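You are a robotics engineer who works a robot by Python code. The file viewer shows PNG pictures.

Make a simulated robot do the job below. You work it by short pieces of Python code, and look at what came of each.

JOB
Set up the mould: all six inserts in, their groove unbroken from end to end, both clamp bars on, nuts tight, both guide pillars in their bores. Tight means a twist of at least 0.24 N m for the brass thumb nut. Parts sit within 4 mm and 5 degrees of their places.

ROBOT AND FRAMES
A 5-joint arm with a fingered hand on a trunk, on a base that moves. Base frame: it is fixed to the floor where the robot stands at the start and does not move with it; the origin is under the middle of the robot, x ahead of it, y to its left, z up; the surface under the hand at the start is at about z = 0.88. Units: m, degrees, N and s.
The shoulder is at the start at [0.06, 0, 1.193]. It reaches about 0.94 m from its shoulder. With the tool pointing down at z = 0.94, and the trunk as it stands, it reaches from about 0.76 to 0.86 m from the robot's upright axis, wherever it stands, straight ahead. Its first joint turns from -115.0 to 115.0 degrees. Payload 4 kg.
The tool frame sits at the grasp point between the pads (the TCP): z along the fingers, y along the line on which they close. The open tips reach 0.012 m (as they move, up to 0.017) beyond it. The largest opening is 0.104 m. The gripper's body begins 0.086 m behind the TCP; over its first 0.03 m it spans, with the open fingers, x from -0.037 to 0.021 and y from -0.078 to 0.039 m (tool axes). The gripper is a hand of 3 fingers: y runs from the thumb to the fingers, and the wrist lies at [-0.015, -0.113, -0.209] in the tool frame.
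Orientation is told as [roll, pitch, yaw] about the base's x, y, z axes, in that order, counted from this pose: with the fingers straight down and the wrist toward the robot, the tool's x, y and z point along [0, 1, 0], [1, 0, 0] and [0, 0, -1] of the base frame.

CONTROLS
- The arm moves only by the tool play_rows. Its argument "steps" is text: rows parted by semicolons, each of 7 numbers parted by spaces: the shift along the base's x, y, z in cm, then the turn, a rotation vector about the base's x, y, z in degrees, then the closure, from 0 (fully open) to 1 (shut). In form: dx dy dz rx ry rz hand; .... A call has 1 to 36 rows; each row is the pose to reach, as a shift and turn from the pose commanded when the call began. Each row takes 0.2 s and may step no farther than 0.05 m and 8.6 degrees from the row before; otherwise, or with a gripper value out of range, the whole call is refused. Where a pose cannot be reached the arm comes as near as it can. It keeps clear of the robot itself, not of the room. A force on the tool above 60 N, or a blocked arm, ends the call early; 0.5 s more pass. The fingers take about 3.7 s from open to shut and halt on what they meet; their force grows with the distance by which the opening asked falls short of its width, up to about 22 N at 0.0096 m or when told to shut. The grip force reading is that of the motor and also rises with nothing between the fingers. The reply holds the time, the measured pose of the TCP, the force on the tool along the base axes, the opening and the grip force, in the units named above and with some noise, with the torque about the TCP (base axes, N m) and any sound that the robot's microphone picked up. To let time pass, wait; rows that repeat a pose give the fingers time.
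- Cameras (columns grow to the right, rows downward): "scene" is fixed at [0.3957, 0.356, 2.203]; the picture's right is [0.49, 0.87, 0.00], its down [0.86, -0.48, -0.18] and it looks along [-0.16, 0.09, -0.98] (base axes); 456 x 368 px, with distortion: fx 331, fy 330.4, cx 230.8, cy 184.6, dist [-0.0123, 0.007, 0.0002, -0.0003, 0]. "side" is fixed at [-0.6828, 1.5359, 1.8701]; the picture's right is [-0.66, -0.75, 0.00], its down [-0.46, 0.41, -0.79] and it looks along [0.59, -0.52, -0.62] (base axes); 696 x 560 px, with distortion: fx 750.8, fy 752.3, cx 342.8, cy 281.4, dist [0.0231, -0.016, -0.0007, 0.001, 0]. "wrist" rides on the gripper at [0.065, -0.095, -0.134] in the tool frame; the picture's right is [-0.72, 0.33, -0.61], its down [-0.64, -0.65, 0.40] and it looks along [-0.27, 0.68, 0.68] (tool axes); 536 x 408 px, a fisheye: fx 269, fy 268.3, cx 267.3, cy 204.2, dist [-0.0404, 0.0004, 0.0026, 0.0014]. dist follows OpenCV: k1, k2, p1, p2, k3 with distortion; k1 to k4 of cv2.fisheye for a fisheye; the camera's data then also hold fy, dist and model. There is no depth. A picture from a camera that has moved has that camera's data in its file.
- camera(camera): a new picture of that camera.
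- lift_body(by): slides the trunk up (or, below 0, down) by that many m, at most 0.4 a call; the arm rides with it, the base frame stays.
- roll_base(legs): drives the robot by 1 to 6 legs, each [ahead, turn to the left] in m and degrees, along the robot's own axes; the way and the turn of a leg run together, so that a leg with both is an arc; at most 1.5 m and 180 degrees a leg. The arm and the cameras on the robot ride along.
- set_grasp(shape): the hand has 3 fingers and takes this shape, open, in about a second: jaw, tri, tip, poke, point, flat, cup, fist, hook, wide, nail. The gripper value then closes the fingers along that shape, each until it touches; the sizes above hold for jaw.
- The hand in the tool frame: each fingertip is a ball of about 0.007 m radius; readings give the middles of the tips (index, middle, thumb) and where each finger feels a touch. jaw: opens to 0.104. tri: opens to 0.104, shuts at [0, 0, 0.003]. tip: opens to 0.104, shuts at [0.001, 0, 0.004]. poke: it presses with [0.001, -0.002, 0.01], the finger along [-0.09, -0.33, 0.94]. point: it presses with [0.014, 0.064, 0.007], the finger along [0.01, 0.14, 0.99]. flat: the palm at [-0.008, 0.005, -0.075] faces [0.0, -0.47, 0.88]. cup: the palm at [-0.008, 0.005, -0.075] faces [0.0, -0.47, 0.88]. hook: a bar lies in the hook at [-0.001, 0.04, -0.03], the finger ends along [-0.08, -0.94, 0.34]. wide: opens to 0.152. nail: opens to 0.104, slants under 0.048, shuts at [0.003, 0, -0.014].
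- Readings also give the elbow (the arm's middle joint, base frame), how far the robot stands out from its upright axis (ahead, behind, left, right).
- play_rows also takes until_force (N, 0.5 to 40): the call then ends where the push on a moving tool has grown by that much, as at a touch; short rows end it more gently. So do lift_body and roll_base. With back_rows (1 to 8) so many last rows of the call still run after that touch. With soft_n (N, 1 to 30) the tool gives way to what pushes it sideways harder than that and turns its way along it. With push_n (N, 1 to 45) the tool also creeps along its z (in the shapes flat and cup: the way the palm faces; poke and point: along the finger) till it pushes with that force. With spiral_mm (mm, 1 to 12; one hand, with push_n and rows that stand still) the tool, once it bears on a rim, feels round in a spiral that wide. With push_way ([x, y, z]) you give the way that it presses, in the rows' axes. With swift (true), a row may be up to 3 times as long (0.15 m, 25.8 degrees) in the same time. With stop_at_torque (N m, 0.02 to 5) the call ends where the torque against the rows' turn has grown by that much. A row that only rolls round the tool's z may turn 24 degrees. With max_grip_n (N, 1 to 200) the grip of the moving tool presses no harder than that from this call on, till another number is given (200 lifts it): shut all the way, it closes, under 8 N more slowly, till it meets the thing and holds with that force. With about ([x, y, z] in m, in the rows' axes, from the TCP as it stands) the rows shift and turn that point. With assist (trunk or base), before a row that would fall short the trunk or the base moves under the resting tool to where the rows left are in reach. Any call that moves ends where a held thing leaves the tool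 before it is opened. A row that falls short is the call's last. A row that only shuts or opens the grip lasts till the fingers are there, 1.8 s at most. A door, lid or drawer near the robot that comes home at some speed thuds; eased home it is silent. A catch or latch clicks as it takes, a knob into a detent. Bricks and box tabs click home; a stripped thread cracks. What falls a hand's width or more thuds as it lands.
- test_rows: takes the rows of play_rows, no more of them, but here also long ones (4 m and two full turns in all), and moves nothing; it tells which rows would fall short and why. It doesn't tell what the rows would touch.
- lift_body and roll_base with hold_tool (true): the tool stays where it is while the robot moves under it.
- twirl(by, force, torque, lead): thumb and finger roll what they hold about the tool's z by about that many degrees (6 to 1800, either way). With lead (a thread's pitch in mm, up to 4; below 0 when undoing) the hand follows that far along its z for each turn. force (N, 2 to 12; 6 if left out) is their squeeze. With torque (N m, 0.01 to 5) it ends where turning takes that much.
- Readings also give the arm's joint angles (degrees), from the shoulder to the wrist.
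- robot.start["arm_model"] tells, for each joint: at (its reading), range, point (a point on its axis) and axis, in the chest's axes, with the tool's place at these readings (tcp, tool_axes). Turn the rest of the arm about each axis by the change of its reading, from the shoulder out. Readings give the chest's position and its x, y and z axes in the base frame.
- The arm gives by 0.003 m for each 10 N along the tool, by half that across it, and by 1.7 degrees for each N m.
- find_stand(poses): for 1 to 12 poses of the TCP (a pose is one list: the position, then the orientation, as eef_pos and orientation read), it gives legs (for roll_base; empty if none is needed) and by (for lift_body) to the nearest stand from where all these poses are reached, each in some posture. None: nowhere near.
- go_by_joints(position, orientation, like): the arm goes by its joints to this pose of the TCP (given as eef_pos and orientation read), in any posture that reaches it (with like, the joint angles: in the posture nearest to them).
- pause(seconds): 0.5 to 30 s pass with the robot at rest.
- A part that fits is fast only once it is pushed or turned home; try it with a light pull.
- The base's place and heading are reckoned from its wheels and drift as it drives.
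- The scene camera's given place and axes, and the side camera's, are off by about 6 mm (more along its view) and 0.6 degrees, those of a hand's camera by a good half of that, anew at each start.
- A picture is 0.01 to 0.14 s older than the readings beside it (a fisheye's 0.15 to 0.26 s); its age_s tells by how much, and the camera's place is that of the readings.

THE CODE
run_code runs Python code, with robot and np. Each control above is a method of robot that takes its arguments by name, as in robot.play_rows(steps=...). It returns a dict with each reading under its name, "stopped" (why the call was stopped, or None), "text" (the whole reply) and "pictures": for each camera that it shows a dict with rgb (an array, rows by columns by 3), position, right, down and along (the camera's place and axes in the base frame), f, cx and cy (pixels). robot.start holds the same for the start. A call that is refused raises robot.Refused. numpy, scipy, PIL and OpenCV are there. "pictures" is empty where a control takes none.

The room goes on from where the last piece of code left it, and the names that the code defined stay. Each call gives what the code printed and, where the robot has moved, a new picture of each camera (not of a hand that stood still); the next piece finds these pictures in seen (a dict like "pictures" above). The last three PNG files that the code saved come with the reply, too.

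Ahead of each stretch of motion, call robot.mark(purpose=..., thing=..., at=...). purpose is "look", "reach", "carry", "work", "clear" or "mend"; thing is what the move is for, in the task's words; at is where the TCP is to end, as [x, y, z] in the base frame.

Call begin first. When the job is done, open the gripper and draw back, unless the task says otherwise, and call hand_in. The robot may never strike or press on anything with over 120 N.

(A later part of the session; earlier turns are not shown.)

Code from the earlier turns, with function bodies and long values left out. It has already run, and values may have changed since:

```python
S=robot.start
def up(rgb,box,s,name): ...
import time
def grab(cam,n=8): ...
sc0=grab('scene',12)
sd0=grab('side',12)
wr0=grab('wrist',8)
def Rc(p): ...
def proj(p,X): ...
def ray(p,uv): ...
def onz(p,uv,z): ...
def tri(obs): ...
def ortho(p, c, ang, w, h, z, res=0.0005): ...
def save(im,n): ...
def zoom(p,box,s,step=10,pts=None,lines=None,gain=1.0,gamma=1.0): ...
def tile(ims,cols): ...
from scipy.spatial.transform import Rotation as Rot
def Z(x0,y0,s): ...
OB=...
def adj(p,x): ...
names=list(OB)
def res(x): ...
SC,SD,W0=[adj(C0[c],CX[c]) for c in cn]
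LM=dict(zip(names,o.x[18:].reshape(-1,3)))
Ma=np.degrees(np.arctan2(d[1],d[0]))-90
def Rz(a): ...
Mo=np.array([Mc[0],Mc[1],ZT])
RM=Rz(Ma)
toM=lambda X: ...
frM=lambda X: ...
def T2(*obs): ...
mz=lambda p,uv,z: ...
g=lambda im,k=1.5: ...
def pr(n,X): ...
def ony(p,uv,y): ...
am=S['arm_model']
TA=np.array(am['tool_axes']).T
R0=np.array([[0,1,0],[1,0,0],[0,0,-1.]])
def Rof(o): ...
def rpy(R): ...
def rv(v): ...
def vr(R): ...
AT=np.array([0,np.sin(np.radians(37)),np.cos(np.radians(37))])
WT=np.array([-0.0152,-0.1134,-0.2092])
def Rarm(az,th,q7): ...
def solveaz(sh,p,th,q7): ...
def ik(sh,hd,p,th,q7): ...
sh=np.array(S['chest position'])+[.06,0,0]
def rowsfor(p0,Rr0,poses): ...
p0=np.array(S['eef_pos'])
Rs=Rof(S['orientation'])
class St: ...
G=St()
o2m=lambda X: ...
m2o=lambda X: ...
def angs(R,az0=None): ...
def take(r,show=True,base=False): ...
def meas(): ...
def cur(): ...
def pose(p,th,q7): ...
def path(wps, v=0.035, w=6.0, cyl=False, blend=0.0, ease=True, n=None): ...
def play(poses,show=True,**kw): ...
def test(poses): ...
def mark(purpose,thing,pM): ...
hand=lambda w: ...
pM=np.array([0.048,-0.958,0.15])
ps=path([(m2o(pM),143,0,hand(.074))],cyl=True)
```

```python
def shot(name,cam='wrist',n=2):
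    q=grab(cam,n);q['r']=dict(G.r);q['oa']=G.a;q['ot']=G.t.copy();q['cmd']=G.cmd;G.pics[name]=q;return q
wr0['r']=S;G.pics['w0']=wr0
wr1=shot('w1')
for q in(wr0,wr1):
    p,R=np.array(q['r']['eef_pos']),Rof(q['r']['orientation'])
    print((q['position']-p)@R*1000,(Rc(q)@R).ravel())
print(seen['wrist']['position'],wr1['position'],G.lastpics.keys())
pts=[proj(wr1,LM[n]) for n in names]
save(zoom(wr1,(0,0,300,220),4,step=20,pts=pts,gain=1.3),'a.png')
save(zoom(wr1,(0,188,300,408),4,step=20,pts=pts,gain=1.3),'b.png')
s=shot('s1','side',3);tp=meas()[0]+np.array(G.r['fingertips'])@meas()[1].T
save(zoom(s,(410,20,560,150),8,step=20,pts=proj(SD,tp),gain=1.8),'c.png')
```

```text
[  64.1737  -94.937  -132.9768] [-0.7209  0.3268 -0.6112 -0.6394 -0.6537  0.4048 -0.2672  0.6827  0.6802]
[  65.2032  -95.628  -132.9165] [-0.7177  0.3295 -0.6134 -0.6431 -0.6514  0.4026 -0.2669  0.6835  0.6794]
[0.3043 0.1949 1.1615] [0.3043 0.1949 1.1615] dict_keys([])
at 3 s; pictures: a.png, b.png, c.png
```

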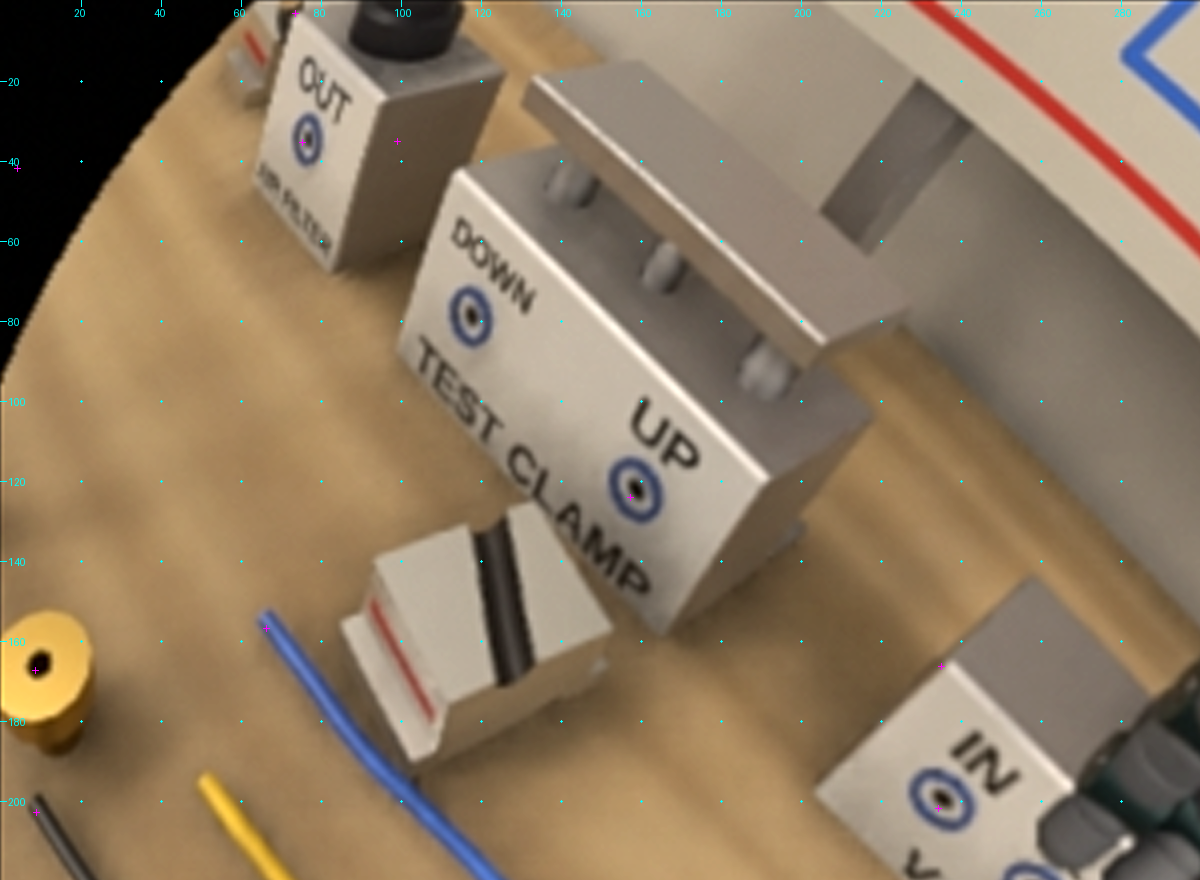

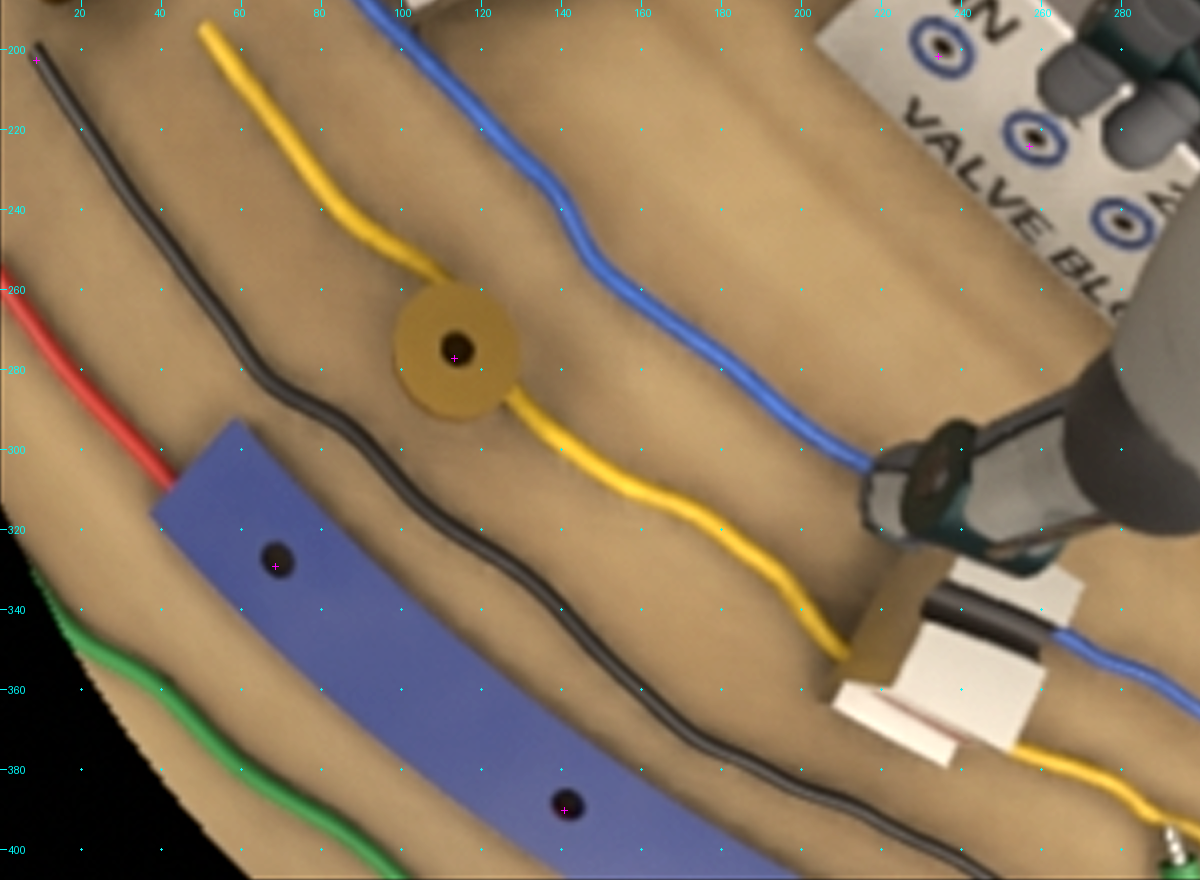

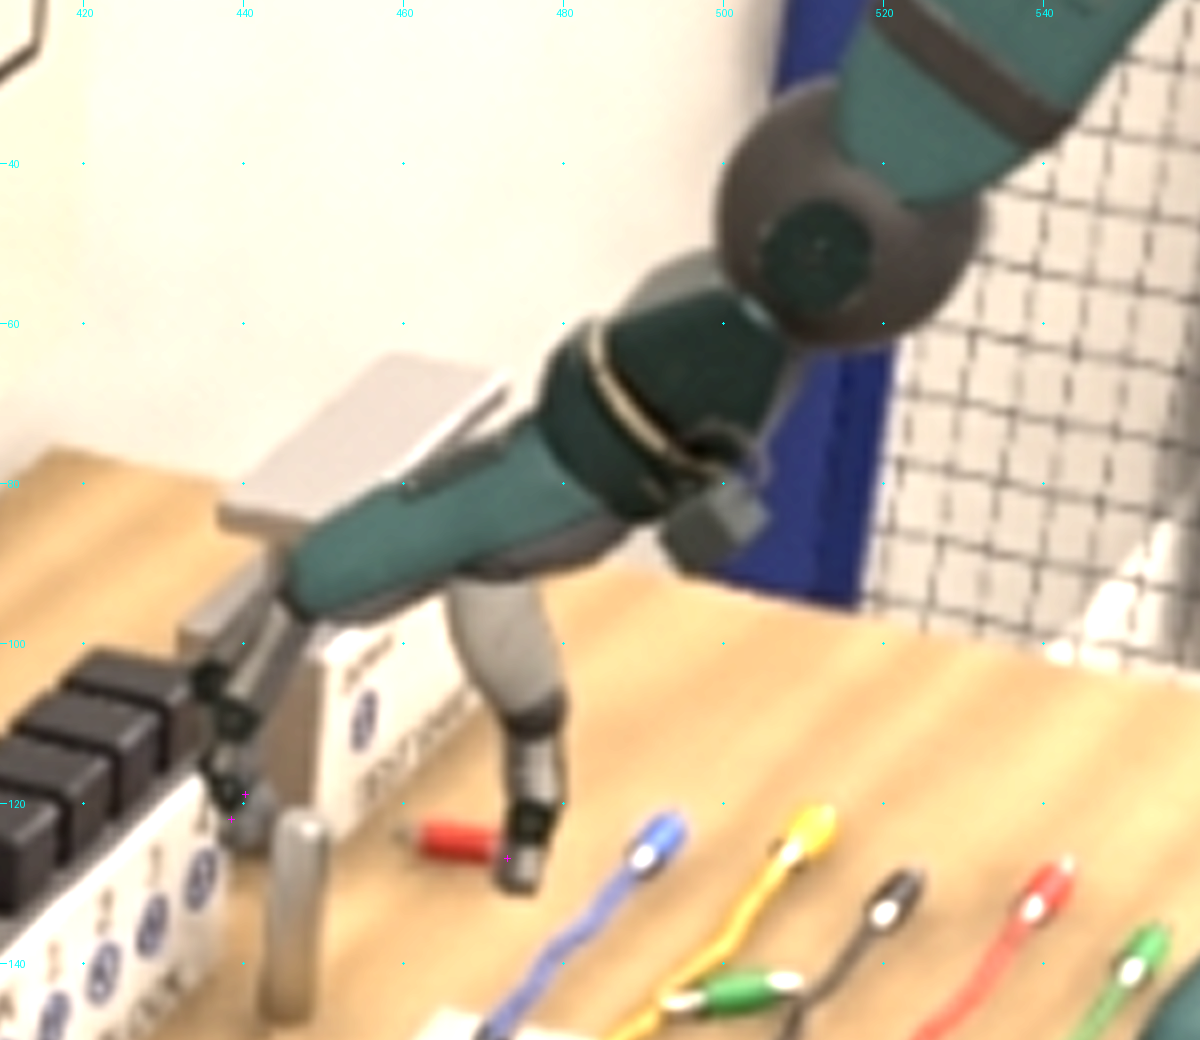

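```python
lib=r'''
import numpy as np, cv2
from scipy.ndimage import map_coordinates, gaussian_filter1d
PV={};PP={}
def par(n,v,s): PV[n]=float(v);PP[n]=(float(v),float(s))
def rz(a):
    c,s=np.cos(np.radians(a)),np.sin(np.radians(a));return np.array([[c,-s,0],[s,c,0],[0,0,1.]])
def rod(v): return cv2.Rodrigues(np.radians(np.array(v,float)))[0]
def g3(P,n,k='xyz'): return np.array([P.get(n+'.'+c,0.) for c in k])
def orth(M):
    U,_,V=np.linalg.svd(M);return U@V
def toolO(q):
    R=orth(Rc(q)).T@CAMR;return q['position']-R@CAMP,R
def toolM(P,v):
    s=v['stand'];A=rz(P[s+'.a']);p,R=v['tool']
    return A@(p*1000-PIV[s])+np.array([P[s+'.x'],P[s+'.y'],-P['zt']+P[s+'.z']]),A@R
def camM(P,v):
    q=v['pic'];c={k:q[k] for k in('f','fy','cx','cy','dist','model','rgb')}
    if v['cam']=='wrist':
        p,R=toolM(P,v);c['position']=p+R@(CAMP*1000+g3(P,'he'));M=(R@rod(g3(P,'he','uvw'))@CAMR.T).T
        c['f']=q['f']*(1+P['he.f']);c['fy']=q['fy']*(1+P['he.f'])
    else:
        p,M=STAT[v['cam']];c['position']=p+g3(P,v['cam']);M=M@rod(g3(P,v['cam'],'uvw')).T
    c['right'],c['down'],c['along']=M;return c
def objM(P,v,pn):
    if pn is None: return np.zeros(3),np.eye(3)
    p=g3(P,pn);R=rod([P.get(pn+'.u',0),P.get(pn+'.v',0),0])@rz(P.get(pn+'.a',0))
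    if pn in HELD:
        tp,tR=toolM(P,v);B=HELD[pn];return tp+tR@B@p,tR@B@R
    return p,R
def circ(x,y,z,r,n=24):
    a=np.linspace(0,2*np.pi,n+1);r=r*(1+(np.pi/n)**2/3);Q=np.stack([x+r*np.cos(a),y+r*np.sin(a),z+0*a],1);return [(Q[i],Q[i+1]) for i in range(n)]
def loop(Q): return [(Q[i],Q[(i+1)%len(Q)]) for i in range(len(Q))]
def sil(x,y,z0,z1,r,cl):
    d=np.array([cl[0]-x,cl[1]-y]);D=np.hypot(*d)
    a=np.arctan2(d[1],d[0]);b=np.arccos(min(1,r/D))
    return [((x+r*np.cos(a+s*b),y+r*np.sin(a+s*b),z0),(x+r*np.cos(a+s*b),y+r*np.sin(a+s*b),z1)) for s in(1,-1)]
def geom(P,k,cl):
    E=[];B=[]
    if k in 'ABCDEF':
        l=P['L']/2;lf=P['Lf']/2;H=P['H'];h=P['hf'];w=P[k+'.wd']/2;g=P['gw']/2;a=P[k+'.gl'];b=P[k+'.gr']
        E+=loop([(-l,w,H),(-l,-w,H),(b-g,-w,H),(a-g,w,H)])+loop([(l,w,H),(l,-w,H),(b+g,-w,H),(a+g,w,H)])
        for s in(1,-1):
            E+=[((s*lf,w,h),(s*lf,-w,h))]
            for t in(1,-1): E+=[((s*l,t*w,h),(s*lf,t*w,h)),((s*l,t*w,h),(s*l,t*w,H))]
        m=w*P['rw'];E+=[((-l-.2,m,P['rz']+s*P['rh']/2),(-l-.2,-m,P['rz']+s*P['rh']/2)) for s in(1,-1)]
        B=[((-l,-w,0),(l,w,H)),((-lf,-w,0),(lf,w,h))]
    elif k=='mould':
        a=P['m.W']/2;b=P['m.L']/2;z=P['m.z'];px=P['m.px']/2;py=P['m.py']/2;l=P['L']/2;Z=P['m.Z'];g=P['gw']/2;e=P['m.e']
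        E+=loop([(-a,b,z),(-a,-b,z),(a,-b,z),(a,b,z)])
        for s,gc in((1,P['m.gl']),(-1,P['m.gr'])):
            y0,y1=s*py,s*(py+e)
            E+=loop([(-l,y0,Z),(-l,y1,Z),(gc-g,y1,Z),(gc-g,y0,Z)])+loop([(l,y0,Z),(l,y1,Z),(gc+g,y1,Z),(gc+g,y0,Z)])
            E+=circ(-s*P['m.bx'],s*P['m.by'],z,P['m.br'])+circ(-s*P['m.bx'],s*P['m.by'],z,P['m.bR'])
            E+=[((-l,y0,z),(l,y0,z)),((-l,y0,z),(-l,y0,Z)),((-l,y1,z),(-l,y1,Z)),((-l,y0,z),(-l,y1,z))]
            B+=[((-l,min(y0,y1),z),(l,max(y0,y1),Z)),((-a,min(y0,s*b),0),(a,max(y0,s*b),z)),((min(s*px,s*a),-b,0),(max(s*px,s*a),b,z))]
        E+=MOULD_EXTRA(P,cl)
    elif k=='bar':
        a=P['b.W']/2;b=P['b.L']/2;z=P['b.t']
        E+=loop([(-a,b,z),(-a,-b,z),(a,-b,z),(a,b,z)])
        for y in(-P['b.d'],0,P['b.d']): E+=circ(0,y,z,P['b.r'] if y else P['b.r0'],12)
        B=[((-a,-b,0),(a,b,z))]
    elif k=='nut':
        E+=circ(0,0,P['n.H'],P['n.R'])+circ(0,0,P['n.H'],P['n.h'],10)+sil(0,0,0,P['n.z'],P['n.r'],cl)+sil(0,0,P['n.z'],P['n.H'],P['n.R'],cl)
        B=[('c',P['n.R'],P['n.z'],P['n.H']),('c',P['n.r'],0,P['n.z'])]
    elif k=='pillar':
        E+=sil(0,0,3,P['p.H']-3,P['p.r'],cl)+circ(0,0,P['p.H'],P['p.t'],16)
        B=[('c',P['p.r'],0,P['p.H']-2)]
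    return np.array(E,float),B
MOULD_EXTRA=lambda P,cl:[]
def hit(c,X,b,m=.25):
    d=X-c
    if b[0]=='c':
        A=(d[:,:2]**2).sum(1);Bq=d[:,:2]@c[:2];C=c[:2]@c[:2]-(b[1]-m)**2;D=Bq*Bq-A*C;s=np.sqrt(np.maximum(D,0))
        z0=(b[2]+m-c[2])/d[:,2];z1=(b[3]-m-c[2])/d[:,2]
        t0=np.maximum((-Bq-s)/A,np.minimum(z0,z1));t1=np.minimum((-Bq+s)/A,np.maximum(z0,z1));return (D>0)&(t0<t1)&(t0<1)&(t1>0)
    lo=np.array(b[0])+m;hi=np.array(b[1])-m
    with np.errstate(all='ignore'): a=(lo-c)/d;e=(hi-c)/d
    t0=np.minimum(a,e).max(1);t1=np.maximum(a,e).min(1);return (t0<t1)&(t0<1)&(t1>0)
def handballs(ft):
    i,m,t=np.array(ft)*1000;O=[]
    def ch(Q,r):
        for k in range(len(Q)-1):
            for s in np.linspace(0,1,8): O.append((np.array(Q[k])*(1-s)+np.array(Q[k+1])*s,r[k]*(1-s)+r[k+1]*s))
    ch([t,[t[0],t[1]*.92-11,-13],[0,t[1]*.45-32,-48],[0,-38,-95]],[9,11,11.5,19])
    for f,x in((i,12),(m,-10)): ch([f,[f[0],f[1]*.9+14,-11],[(f[0]+x)/2,f[1]*.55+28,-38],[x,25,-85],[0,-40,-125]],[9,11,12,14,25])
    return O
def handmask(P,v):
    c=camM(P,v);h,w=c['rgb'].shape[:2];M=np.zeros((h,w),np.uint8)
    if 'tool' in v:
        p,R=toolM(P,v)
        for x,r in handballs(v['pic']['r']['fingertips']):
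            X=p+R@x;u=proj(c,X);D=np.linalg.norm(X-c['position'])
            if np.all(np.abs(u)<3000): cv2.circle(M,(int(round(u[0])),int(round(u[1]))),int(c['f']*r/D+1.5),1,-1)
    if v['cam']=='wrist':
        cv2.fillPoly(M,[np.array([(340,138),(400,148),(490,190),(536,165),(536,408),(440,408),(400,300),(365,270)])],1)
        Y,X=np.mgrid[:h,:w];M[np.hypot(X-c['cx'],Y-c['cy'])>283]=1
    for poly in v.get('mask',[]): cv2.fillPoly(M,[np.array(poly,np.int32)],1)
    M[:3]=1;M[-3:]=1;M[:,:3]=1;M[:,-3:]=1
    return M
def measure(v,rng=3.,step=2.5,thr=5.,P=None):
    P=P or PV;c=camM(P,v);M=handmask(P,v);h,w=M.shape;O=[]
    if 'lab' not in v:
        im=v['pic'].get('avg',v['pic']['rgb']).astype(np.float32);im=im*(120/np.median(im.mean(2)[M==0]))
        v['lab']=np.stack([im.mean(2),(im[...,0]-im[...,2])*.8,(im[...,1]-(im[...,0]+im[...,2])/2)*.8],0)
    for k,pn in v['objs']+v.get('occ',[]):
        p,R=objM(P,v,pn);cl=(c['position']-p)@R;O.append((k,pn,p,R,cl,*geom(P,k,cl)))
    v['meas']=[];v['vis']=[]
    for k,pn,p,R,cl,E,B in O[:len(v['objs'])]:
        W=E@R.T+p;U=proj(c,W);ln=np.linalg.norm(U[:,1]-U[:,0],axis=1);l3=np.linalg.norm(E[:,1]-E[:,0],axis=1);I=[];T=[]
        for i in range(len(E)):
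            if i in v.get('skip',{}).get(k,()) or (k in 'ABCDEF' and i>=18 and ln[i]<30): continue
            if l3[i]<4.6:
                if k in 'ABCDEF' or (k=='mould' and l3[i]>3.9 and abs(E[i,0,2]-P['m.Z'])<1): continue
                ts=[.5]
            elif ln[i]<5: continue
            else: m=2/ln[i];ts=np.linspace(m,1-m,int(min(40,max(1,(ln[i]-4)/step+1))))
            I+=[i]*len(ts);T+=list(ts)
        if not I: continue
        I=np.array(I);T=np.array(T)[:,None];X=W[I,0]*(1-T)+W[I,1]*T;ok=np.ones(len(X),bool)
        for k2,pn2,p2,R2,cl2,_,B2 in O:
            for b in B2: ok&=~hit(cl2,(X-p2)@R2,b)
        u=proj(c,X);t=proj(c,X+(W[I,1]-W[I,0])*1e-3)-u;t/=np.linalg.norm(t,axis=1)[:,None]+1e-12;n=np.stack([-t[:,1],t[:,0]],1)
        ok&=(u[:,0]>0)&(u[:,0]<w-1)&(u[:,1]>0)&(u[:,1]<h-1)
        ok[ok]&=M[np.round(u[ok,1]).astype(int),np.round(u[ok,0]).astype(int)]==0
        I,T,u,t,n=I[ok],T[ok],u[ok],t[ok],n[ok]
        if not len(I): continue
        v['vis'].append(u)
        s=np.arange(-rng-1.5,rng+1.51,.125);Q=u[:,None,None]+s[None,:,None,None]*n[:,None,None]+np.array([-.7,0,.7])[None,None,:,None]*t[:,None,None]
        pr=np.stack([map_coordinates(ch,[Q[...,1],Q[...,0]],order=1,mode='nearest').mean(2) for ch in v['lab']],-1)
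        g=np.linalg.norm(gaussian_filter1d(pr,4.5,axis=1,order=1,mode='nearest'),axis=2)*8
        pk=np.zeros_like(g,bool);pk[:,1:-1]=(g[:,1:-1]>=g[:,2:])&(g[:,1:-1]>g[:,:-2]);pk&=np.abs(s)<=rng
        sc=np.where(pk,g*np.exp(-.5*(s/(rng*.7))**2),0);j=sc.argmax(1);gj=g[np.arange(len(j)),j];ok=(sc.max(1)>0)&(gj>thr)
        v['meas'].append((k,pn,I[ok],T[ok],(u+s[j][:,None]*n)[ok],n[ok],np.clip(gj[ok]/15,.3,1)))
def vres(P,v,raw=False):
    c=camM(P,v);r=[];Xs=[]
    for k,pn,I,T,u,n,wt in v.get('meas',[]):
        p,R=objM(P,v,pn);E,_=geom(P,k,(c['position']-p)@R);X=(E[I,0]*(1-T)+E[I,1]*T)@R.T+p
        r.append(((proj(c,X)-u)*n).sum(1)*(1 if raw else wt/.5*v.get('wt',1)))
    for nm,uv in v.get('pts',[]):
        if isinstance(nm,str): X=g3(P,'lm_'+nm)
        else: p,R=objM(P,v,nm[0]);X=p+R@np.array(nm[1](P) if callable(nm[1]) else nm[1],float)
        r.append((proj(c,X)-uv)/(1 if raw else v.get('ps',.35)))
    return r if raw else (np.concatenate(r) if r else np.zeros(0))
def solve(vs,free,it=5,quiet=False):
    F=[n for n in PV if any(n==f or (f.endswith('*') and n.startswith(f[:-1])) for f in free)]
    mu=np.array([PP[n][0] for n in F]);sg=np.array([PP[n][1] for n in F]);dep={}
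    for _ in range(it):
        x=np.array([PV[n] for n in F]);H=np.diag(1/sg**2);b=(x-mu)/sg**2
        for vi,v in enumerate(vs):
            r=vres(PV,v);J=np.zeros((len(r),len(F)));nz=[]
            for j in dep.get(vi,range(len(F))):
                n=F[j];e=min(1e-3,sg[j]*1e-2);PV[n]+=e;J[:,j]=(vres(PV,v)-r)/e;PV[n]=x[j]
                if J[:,j].any(): nz.append(j)
            dep[vi]=nz;w=1/(1+(r/1.0)**2);H+=J.T@(J*w[:,None]);b+=J.T@(w*r)
        d=-np.linalg.solve(H,b)
        for n,e in zip(F,x+d): PV[n]=float(e)
    return dict(zip(F,np.sqrt(np.diag(np.linalg.inv(H)))))
def fit(vs,free,rngs=(4,2.5,1.5),keep=[],show=True):
    for rg in rngs:
        for v in vs: measure(v,rg if v['cam']=='wrist' else min(rg,v.get('maxr',2.)))
        sd=solve(vs+keep,free,3)
    if show:
        print(' '.join(f'{n}={PV[n]:.2f}({s:.2f})' for n,s in sd.items() if not n.startswith('lm_')))
        for v in vs:
            r=np.concatenate(vres(PV,v,True) or [np.zeros(1)]);print('  ',v['name'],len(r),'med',np.round(np.median(np.abs(r)),2),end=';')
        print()
    return sd
def overlay(v,box=None,s=3,gain=1.3,mask=False):
    measure(v,1.5);rgb=v['pic']['rgb'].copy()
    if mask: M=handmask(PV,v);rgb[M>0]=rgb[M>0]*.8+np.array([40,0,40])
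    box=box or (0,0,rgb.shape[1],rgb.shape[0]);im=zoom(rgb,box,s,step=20,gain=gain)
    for u in v['vis']:
        for x,y in (u-np.array(box[:2],int)+.5)*s-.5: cv2.circle(im,(int(round(x*8)),int(round(y*8))),8,(255,0,255),-1,cv2.LINE_AA,3)
    return im
'''
open('lib.py','w').write(lib);exec(lib)
TAo=orth(TA);tcp0=np.array(am['tcp'])+[0,0,1.193]
CAMP=(wr0['position']-tcp0)@TAo;CAMR=orth(Rc(wr0))@TAo;print(CAMP)
print('true tool now',toolO(wr1)[0],rpy(toolO(wr1)[1]),'cmd',G.cmd[0]-(p0-tcp0),rpy(G.cmd[1]))
HELD={};PIV={};V={}
STAT={n:(toM(c['position'])*1000,Rc(c)@RM) for n,c in(('side',SD),('scene',SC))}
for n in STAT:
    for c in 'xyz': par(n+'.'+c,0,8)
    for c in 'uvw': par(n+'.'+c,0,.6)
for c in 'xyz': par('he.'+c,0,3)
for c in 'uvw': par('he.'+c,0,.35)
par('he.f',0,.004);par('zt',879.5,3)
def newstand(s,sx=15,sa=2):
    PIV[s]=np.r_[G.cmd[0][:2]*1000,0];m=o2m(PIV[s]/1000)*1000
    par(s+'.x',m[0],sx);par(s+'.y',m[1],sx);par(s+'.a',G.a,sa);par(s+'.z',0,.3);G.stand=s
def usestand(s=None):
    s=s or G.stand;G.a=PV[s+'.a'];G.t=(np.array([PV[s+'.x'],PV[s+'.y'],-PV['zt']+PV[s+'.z']])-rz(G.a)@PIV[s])/1000
newstand('s0')
for n,v,s in[('L',56,1),('Lf',70,2),('H',36,1),('hf',10,2),('gw',12,1),('rw',.7,.01),('rz',26,3),('rh',5,2),('m.W',148,1),('m.L',388,2),('m.z',28,1),('m.px',71.5,1),('m.py',250,2),('m.Z',54,1),('m.e',28,2),('m.gl',18,1),('m.gr',6,1),('m.bx',52,1),('m.by',174,1),('m.br',9.5,1),('m.bR',15,1),('b.W',36,2),('b.L',239,3),('b.t',8,.5),('b.d',90,.5),('b.r',4.5,1),('b.r0',4.5,1),('n.H',30,1),('n.R',15,1),('n.h',4,1),('n.z',18,2),('n.r',8,1),('p.H',70,2),('p.r',9,1),('p.t',8,1)]: par(n,v,s)
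for k,(x,y,a,w,gl,gr) in dict(A=(-51,-391,-68,31,-18,-12),B=(80,-281,149,36,18,12),C=(255,-329,-87,46,-12,0),D=(219,-473,-8,43,-6,-18),E=(98,-805,-13,49,12,-6),F=(24,-1047,1,40,0,6)).items():
    par(k+'0.x',x,10);par(k+'0.y',y,10);par(k+'0.a',a,10);par(k+'.wd',w,3);par(k+'.gl',gl,3);par(k+'.gr',gr,3)
for k,(x,y,a) in dict(bar1=(-21.6,-482.7,88.7),bar2=(-76.8,-983,-2.7)).items(): par(k+'.x',x,5);par(k+'.y',y,5);par(k+'.a',a,5)
for k,n in dict(nut1='n1',nut2='n2',pil1='p1',pil2='p2').items():
    m=toM(LM[n])*1000;par(k+'.x',m[0],5);par(k+'.y',m[1],5)
lms=['OUT','UP','IN','one','screw','pinFL','pinBL','pinFR','pinBR']
for n in lms:
    for c,x in zip('xyz',toM(LM[n])*1000): par(f'lm_{n}.{c}',x,10)
def view(name,q,cam,objs,tool=None,**kw):
    v=dict(name=name,pic=q,cam=cam,objs=list(objs),stand=G.stand,**kw)
    if cam=='wrist': v['tool']=toolO(q)
    elif tool is not None: v['tool']=tool
    V[name]=v;return v
ALL=[(k,k+'0') for k in 'ABCDEF']+[('mould',None),('bar','bar1'),('bar','bar2'),('nut','nut1'),('nut','nut2'),('pillar','pil1'),('pillar','pil2')]
def ptsof(c):
    o=[(n,OB[n][c]) for n in lms if c in OB[n]]
    for n,pn,y in[('b1a','bar1',90),('b1b','bar1',0),('b1c','bar1',-90),('b2a','bar2',90),('b2b','bar2',0),('b2c','bar2',-90)]:
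        if c in OB[n]: o.append(((pn,(0,y,8)),OB[n][c]))
    return o
view('sd0',sd0,'side',ALL,pts=ptsof('sd'));view('sc0',sc0,'scene',ALL,pts=ptsof('sc'),wt=.5,maxr=1.2);view('w0',wr0,'wrist',ALL,pts=ptsof('w0'),wt=.7)
wa=Z(0,0,4);wb=Z(0,188,4)
view('w1',wr1,'wrist',[o for o in ALL if o[1] in('E0','F0','bar2','nut1','nut2')],pts=[('OUT',wa(307,139)),('UP',wa(635,489)),('IN',wa(942,799)),('one',wb(1035,137)),(('bar2',(0,90,8)),wb(277,560)),(('bar2',(0,0,8)),wb(568,805))])
vs=[V[n] for n in('sd0','sc0','w0','w1')]
solve(vs,['side.*','scene.*','he.*','s0.x','s0.y','s0.a','bar1.*','bar2.*','lm_O*','lm_U*','lm_I*','lm_o*'])
t=time.time()
fit(vs,[k+'0.*' for k in 'ABCDEF'],(3,2),show=False)
fit(vs,[n for n in PV if n not in('s0.z',)],(2,1.5,1.2));print(time.time()-t,PV['he.f'])
save(overlay(V['w1'],mask=True,s=2.5),'a.png');save(overlay(V['sd0'],(130,110,540,540),3),'b.png')
```

```text
[ 0.0642 -0.0937 -0.1319]
true tool now [0.4168 0.1742 1.0302] [-0.1272 -0.2952 23.9075] cmd [0.4188 0.1747 1.0304] [ 0.      0.     23.8739]
side.x=-1.77(1.60) side.y=-2.40(1.02) side.z=0.74(2.45) side.u=0.06(0.05) side.v=-0.00(0.07) side.w=0.13(0.05) scene.x=0.05(5.65) scene.y=2.85(3.06) scene.z=-2.64(2.12) scene.u=-0.05(0.12) scene.v=-0.03(0.25) scene.w=0.08(0.05) he.x=-0.45(1.65) he.y=-1.07(1.13) he.z=0.85(2.14) he.u=-0.22(0.07) he.v=-0.05(0.07) he.w=-0.03(0.29) he.f=-0.00(0.00) zt=880.37(2.14) s0.x=47.31(1.08) s0.y=-956.30(2.35) s0.a=-18.91(0.30) L=56.32(0.20) Lf=72.17(0.39) H=35.92(0.30) hf=9.76(0.44) gw=13.09(0.18) rw=0.70(0.01) rz=26.00(3.00) rh=5.00(2.00) m.W=149.95(0.33) m.L=388.97(0.62) m.z=27.61(0.39) m.px=71.50(1.00) m.py=250.71(0.52) m.Z=53.98(0.41) m.e=28.68(0.29) m.gl=17.93(0.30) m.gr=6.07(0.38) m.bx=51.60(0.21) m.by=173.53(0.28) m.br=9.64(0.14) m.bR=15.28(0.15) b.W=36.12(0.14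) b.L=240.11(0.45) b.t=7.60(0.26) b.d=89.90(0.20) b.r=4.15(0.12) b.r0=4.18(0.14) n.H=30.69(0.33) n.R=15.74(0.11) n.h=3.85(0.12) n.z=18.00(2.00) n.r=8.44(0.59) p.H=71.70(0.54) p.r=9.72(0.23) p.t=7.94(0.28) A0.x=-49.31(0.44) A0.y=-391.66(0.67) A0.a=-66.91(0.71) A.wd=32.66(0.52) A.gl=-19.03(0.92) A.gr=-12.35(0.87) B0.x=80.86(0.44) B0.y=-274.10(0.55) B0.a=151.55(0.75) B.wd=36.20(0.60) B.gl=19.11(1.01) B.gr=11.70(0.92) C0.x=254.20(0.79) C0.y=-327.97(0.65) C0.a=-86.51(1.24) C.wd=47.12(1.17) C.gl=-11.77(1.09) C.gr=0.28(1.02) D0.x=220.30(0.64) D0.y=-472.41(0.87) D0.a=-7.97(0.98) D.wd=44.61(0.99) D.gl=-6.09(1.16) D.gr=-19.35(1.29) E0.x=100.98(0.65) E0.y=-803.97(1.00) E0.a=-12.45(0.26) E.wd=50.28(0.26) E.gl=11.57(0.33) E.gr=-6.15(0.29) F0.x=26.17(0.80) F0.y=-1045.60(1.36) F0.a=2.46(0.48) F.wd=40.64(0.31) F.gl=1.31(0.63) F.gr=6.75(0.51) bar1.x=-21.12(0.44) bar1.y=-481.95(0.66) bar1.a=88.86(0.12) bar2.x=-75.31(0.75) bar2.y=-981.47(1.20) bar2.a=-2.54(0.09) nut1.x=-15.95(0.59) nut1.y=-735.66(0.94) nut2.x=-1.46(0.70) nut2.y=-894.06(1.11) pil1.x=-13.64(0.59) pil1.y=-650.00(0.92) pil2.x=124.44(0.96) pil2.y=-1100.59(1.67)
   sd0 942 med 0.08;   sc0 601 med 0.11;   w0 526 med 0.17;   w1 321 med 0.07;
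6.413496732711792 -3.852804093671888e-05
at 3 s; pictures: a.png, b.png
```

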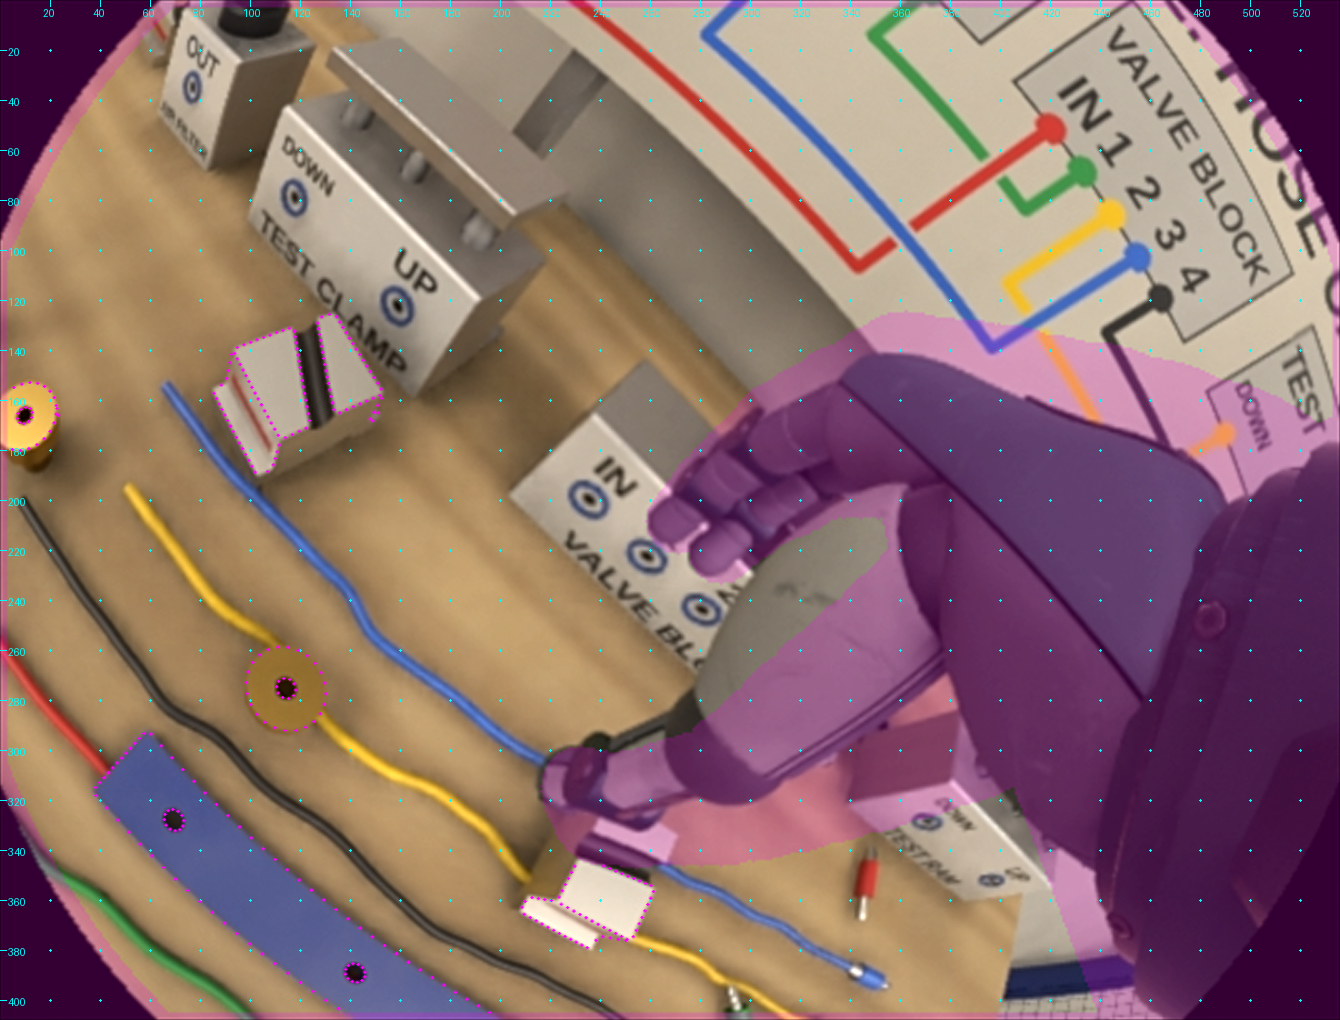

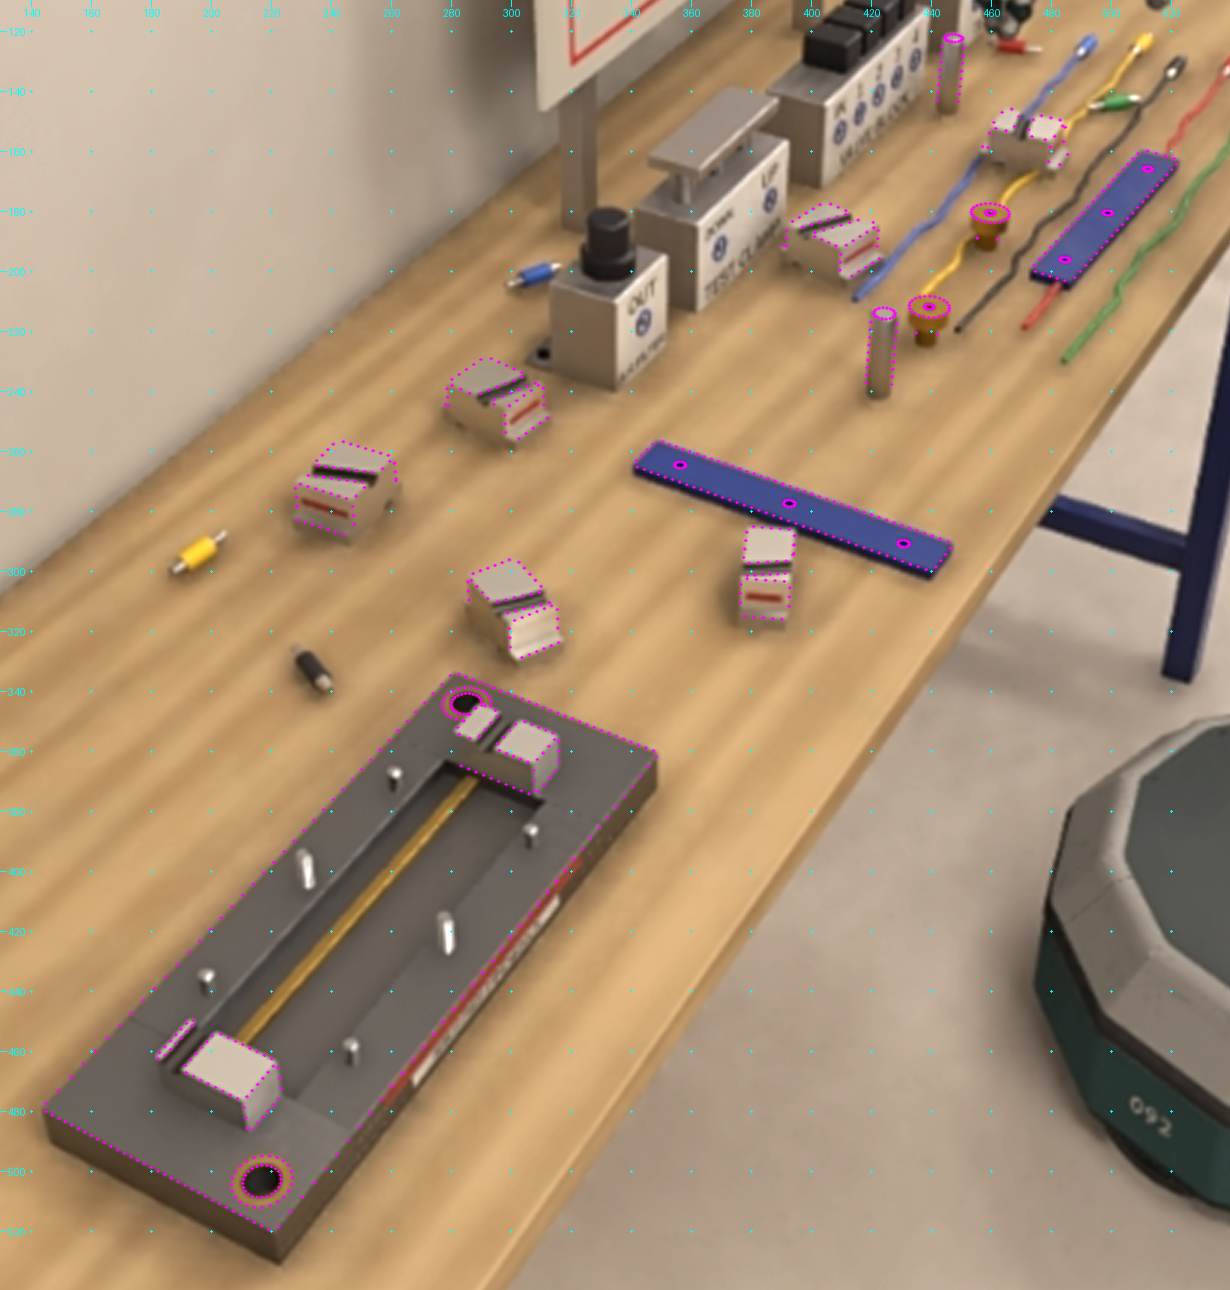

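```python
old=CAMP.copy();CAMP=np.array([.0648,-.0951,-.1333])
for c,dv in zip('xyz',(old-CAMP)*1000): PV['he.'+c]+=dv*0
for v in V.values():
    if v['cam']=='wrist': v['tool']=toolO(v['pic'])
def handmask(P,v):
    c=camM(P,v);h,w=c['rgb'].shape[:2];M=np.zeros((h,w),np.uint8)
    def chain(Q,r):
        for k in range(len(Q)-1):
            for s in np.linspace(0,1,12): cv2.circle(M,tuple(int(round(x)) for x in np.array(Q[k])*(1-s)+np.array(Q[k+1])*s),int(round(r[k]*(1-s)+r[k+1]*s)),1,-1)
    if v['cam']=='wrist':
        p,R=toolM(P,v);i,m,t=proj(c,p+np.array(v['pic']['r']['fingertips'])*1000@R.T);k=np.array([288,297.])
        chain([t+[-2,0],t*.7+k*.3,t*.45+k*.55,k,(335,238)],[15,22,20,27,50])
        for f in(i,m): chain([f,f*.75+np.array([330,165])*.25,(328,175),(360,170)],[13,17,23,31])
        cv2.fillPoly(M,[np.array([(340,138),(400,148),(490,185),(536,165),(536,408),(436,408),(436,345),(400,315),(365,270),(310,215)])],1)
        Y,X=np.mgrid[:h,:w];M[np.hypot(X-c['cx'],Y-c['cy'])>283]=1
    elif 'tool' in v:
        p,R=toolM(P,v)
        for x,r in handballs(v['pic']['r']['fingertips'])+[(CAMP*1000,25),(WT*1000,50),(WT*750,45)]:
            X=p+R@x;u=proj(c,X);cv2.circle(M,(int(round(u[0])),int(round(u[1]))),int(c['f']*r/np.linalg.norm(X-c['position'])+1.5),1,-1)
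    for poly in v.get('mask',[]): cv2.fillPoly(M,[np.array(poly,np.int32)],1)
    M[:3]=1;M[-3:]=1;M[:,:3]=1;M[:,-3:]=1
    return M
fit(vs,[n for n in PV if n not in('s0.z',)],(2,1.5,1.2),show=False);usestand()
print({k:round(PV[k],2) for k in PV if k.startswith(('he.','zt','s0','F0'))})
def baseM():
    x,y,h=G.r['robot x, y, heading'];m=o2m([x,y,0]);return np.array([m[0],m[1],h+G.a])
def roll(legs,**kw):
    r=robot.roll_base(legs=[[round(float(a),4),round(float(b),2)] for a,b in legs],**kw);take(r,base=True);G.cmd=meas()
    print('    base M',np.round(baseM(),3),'shoulder M',np.round(o2m(G.sh),3));return r
print(baseM())
mark('reach','insert F (right-most of the groove)',[.047,-1.058,.15])
r=roll([[-0.106,90-baseM()[2]]],hold_tool=True);print(r['text'][:300])
```

```text
{'he.x': -0.6, 'he.y': -1.08, 'he.z': 0.88, 'he.u': -0.21, 'he.v': -0.04, 'he.w': -0.04, 'he.f': -0.0, 'zt': 880.4, 's0.x': 47.43, 's0.y': -956.25, 's0.a': -18.91, 's0.z': 0.0, 'F0.x': 26.27, 'F0.y': -1045.6, 'F0.a': 2.37}
[ -0.4065  -0.9854 -18.8109]
t 4.6 stop None | M [  45.4 -957.5  147.6] rpyM [-0.2 -0.2  4.8] F [ 0.8 -0.1  0.8] T [0. 0. 0.] w 0.0754 gf 0.0 q [-21.0, 6.4, 0.0, 143.6, 0.0, -7.0, -0.4]
    {'cut short': 'leg 1'}
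    base M [ -0.405  -0.986 -16.311] shoulder M [-0.35  -1.003  0.312]
time: 4.6
eef_pos: [0.418, 0.1739, 1.028]
orientation: [-0.2, -0.2, 23.7]
force: [0.8, 0.2, 0.8]
ft_torque: [0.0, 0.0, 0.0]
gripper_width: 0.0754
grasp_force: 0.0
shape: jaw
fingertips: [[0.0061, 0.044, 0.0058], [-0.011, 0.044, 0.0042], [-0.0004, -0.0448, 0.003]]
joint angles: [-21.0, 6.4, 0.0, 143.
at 5 s; pictures: scene, wrist, side
```

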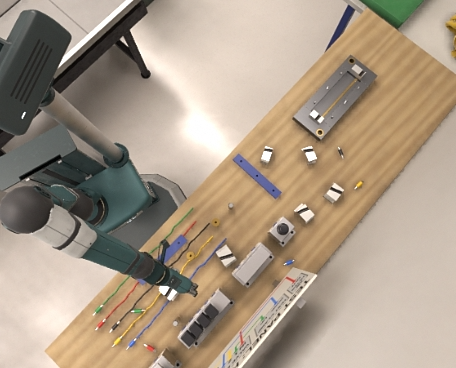

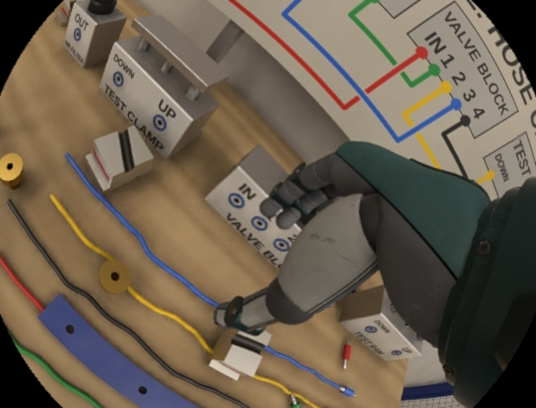

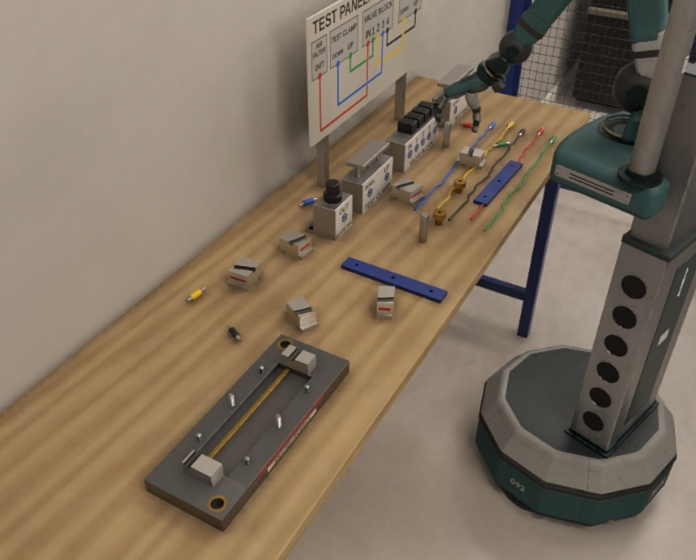

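```python
print(r['text'])
```

```text
time: 4.6
eef_pos: [0.418, 0.1739, 1.028]
orientation: [-0.2, -0.2, 23.7]
force: [0.8, 0.2, 0.8]
ft_torque: [0.0, 0.0, 0.0]
gripper_width: 0.0754
grasp_force: 0.0
shape: jaw
fingertips: [[0.0061, 0.044, 0.0058], [-0.011, 0.044, 0.0042], [-0.0004, -0.0448, 0.003]]
joint angles: [-21.0, 6.4, 0.0, 143.6, 0.0, -7.0, -0.4]
elbow: [0.1265, 0.0329, 1.5254]
trunk travel left (down, up): [-0.706, 0.284]
robot x, y, heading: [0.0013, 0.0012, 2.6]
stands out: [0.5, 0.286, 0.326, 0.326]
chest position: [-0.0012, 0.0004, 1.1923]
chest axes: [[0.9991, 0.0424, 0.0], [-0.0424, 0.9991, -0.0002], [0.0, 0.0002, 1.0]]
cut short: leg 1
at 5 s; pictures: none, as the robot has not moved
```

```python
def sim(b,legs,n=1):
    x,y,h=b;out=[]
    for a,t in legs:
        for i in range(n):
            d=np.radians(t/n);c=a/n*(np.sinc(d/2/np.pi));x+=c*np.cos(np.radians(h)+d/2);y+=c*np.sin(np.radians(h)+d/2);h+=t/n;out.append((x,y,h))
    return np.array(out)
def shof(b): return np.array([b[0]+.06*np.cos(np.radians(b[2])),b[1]+.06*np.sin(np.radians(b[2]))])
def baseM():
    m=o2m(G.r['chest position']);return np.array([m[0],m[1],G.hd+G.a])
b=baseM();legs=[[-0.108,90-b[2]],[0,0]];s=shof(sim(b,legs)[-1])
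yt=PV['F0.y']/1000-(PV['F0.x']/1000-s[0])*np.tan(np.radians(PV['F0.a']))-.0152
legs[1][0]=yt-s[1];print(legs,sim(b,legs),yt)
mark('reach','insert F (right-most of the groove)',[.026,-1.046,.07])
r=roll(legs)
```

```text
[[-0.108, np.float64(106.48083181634286)], [np.float64(-0.10030871154798171), 0]] [[-0.482  -1.0415 90.    ]
 [-0.482  -1.1418 90.    ]] -1.081801470764113
t 10.9 stop None | M [-641.2 -720.1  147.7] rpyM [ -0.2  -0.2 112.1] F [ 0.1 -0.3  0.5] T [-0.01  0.    0.01] w 0.0754 gf 0.1 q [-21.1, 6.4, 0.0, 143.6, 0.0, -7.0, -0.4]
    base M [-0.479 -1.143 90.685] shoulder M [-0.479 -1.083  0.312]
at 11 s; pictures: scene, wrist, side
```

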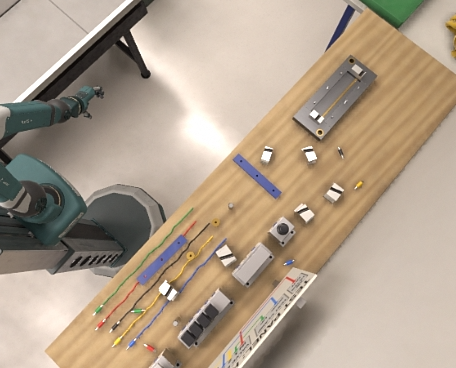

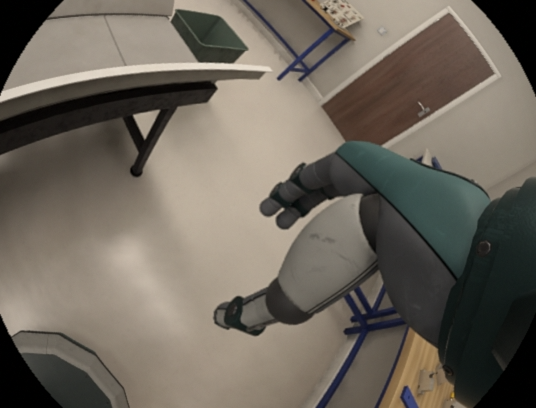

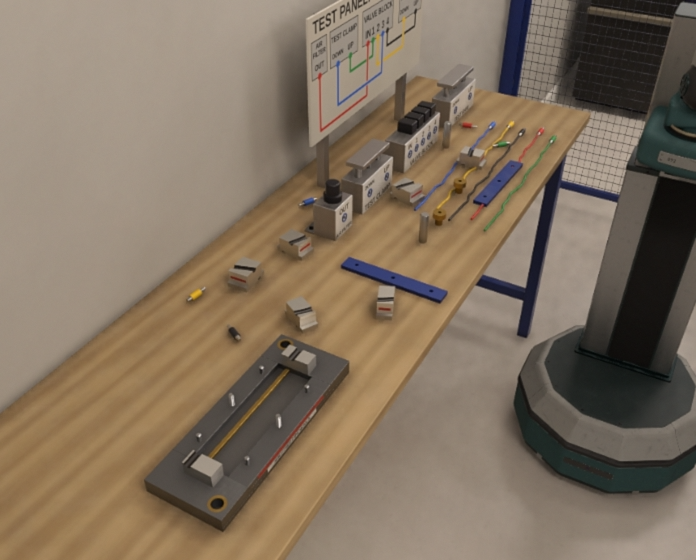

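```python
pM=np.array([PV['F0.x']/1000,PV['F0.y']/1000,0.07])
ps=path([(m2o(pM),143,0,G.h)],cyl=True,v=.045,w=7)
if test(ps):
    mark('reach','insert F (right-most of the groove)',pM)
    r=play(ps)
    newstand('s1');q=shot('w2');v=view('w2',q,'wrist',[o for o in ALL if o[1] in('E0','F0','bar2','nut1','nut2','pil2')])
    print(toolO(q)[0]-meas()[0])
    save(overlay(v,s=2.5),'a.png')
```

```text
22 rows: every row is in reach
t 15.9 stop None | M [   25.7 -1043.5    70.9] rpyM [0.2 0.1 2.6] F [ 0.3 -0.1 -0.2] T [0.02 0.06 0.  ] w 0.0754 gf 0.0 q [88.0, 31.0, 0.0, 123.5, 0.0, -11.4, 0.1]
    {"joints allow a turn about the tool's z of": [0.0, 0.0]}
    meas-cmd mm [-1.2  1.8  0.9] deg [0.15 0.17 0.05]
[ 0.0008 -0.0004  0.0002]
at 16 s; pictures: scene, wrist, side, a.png
```

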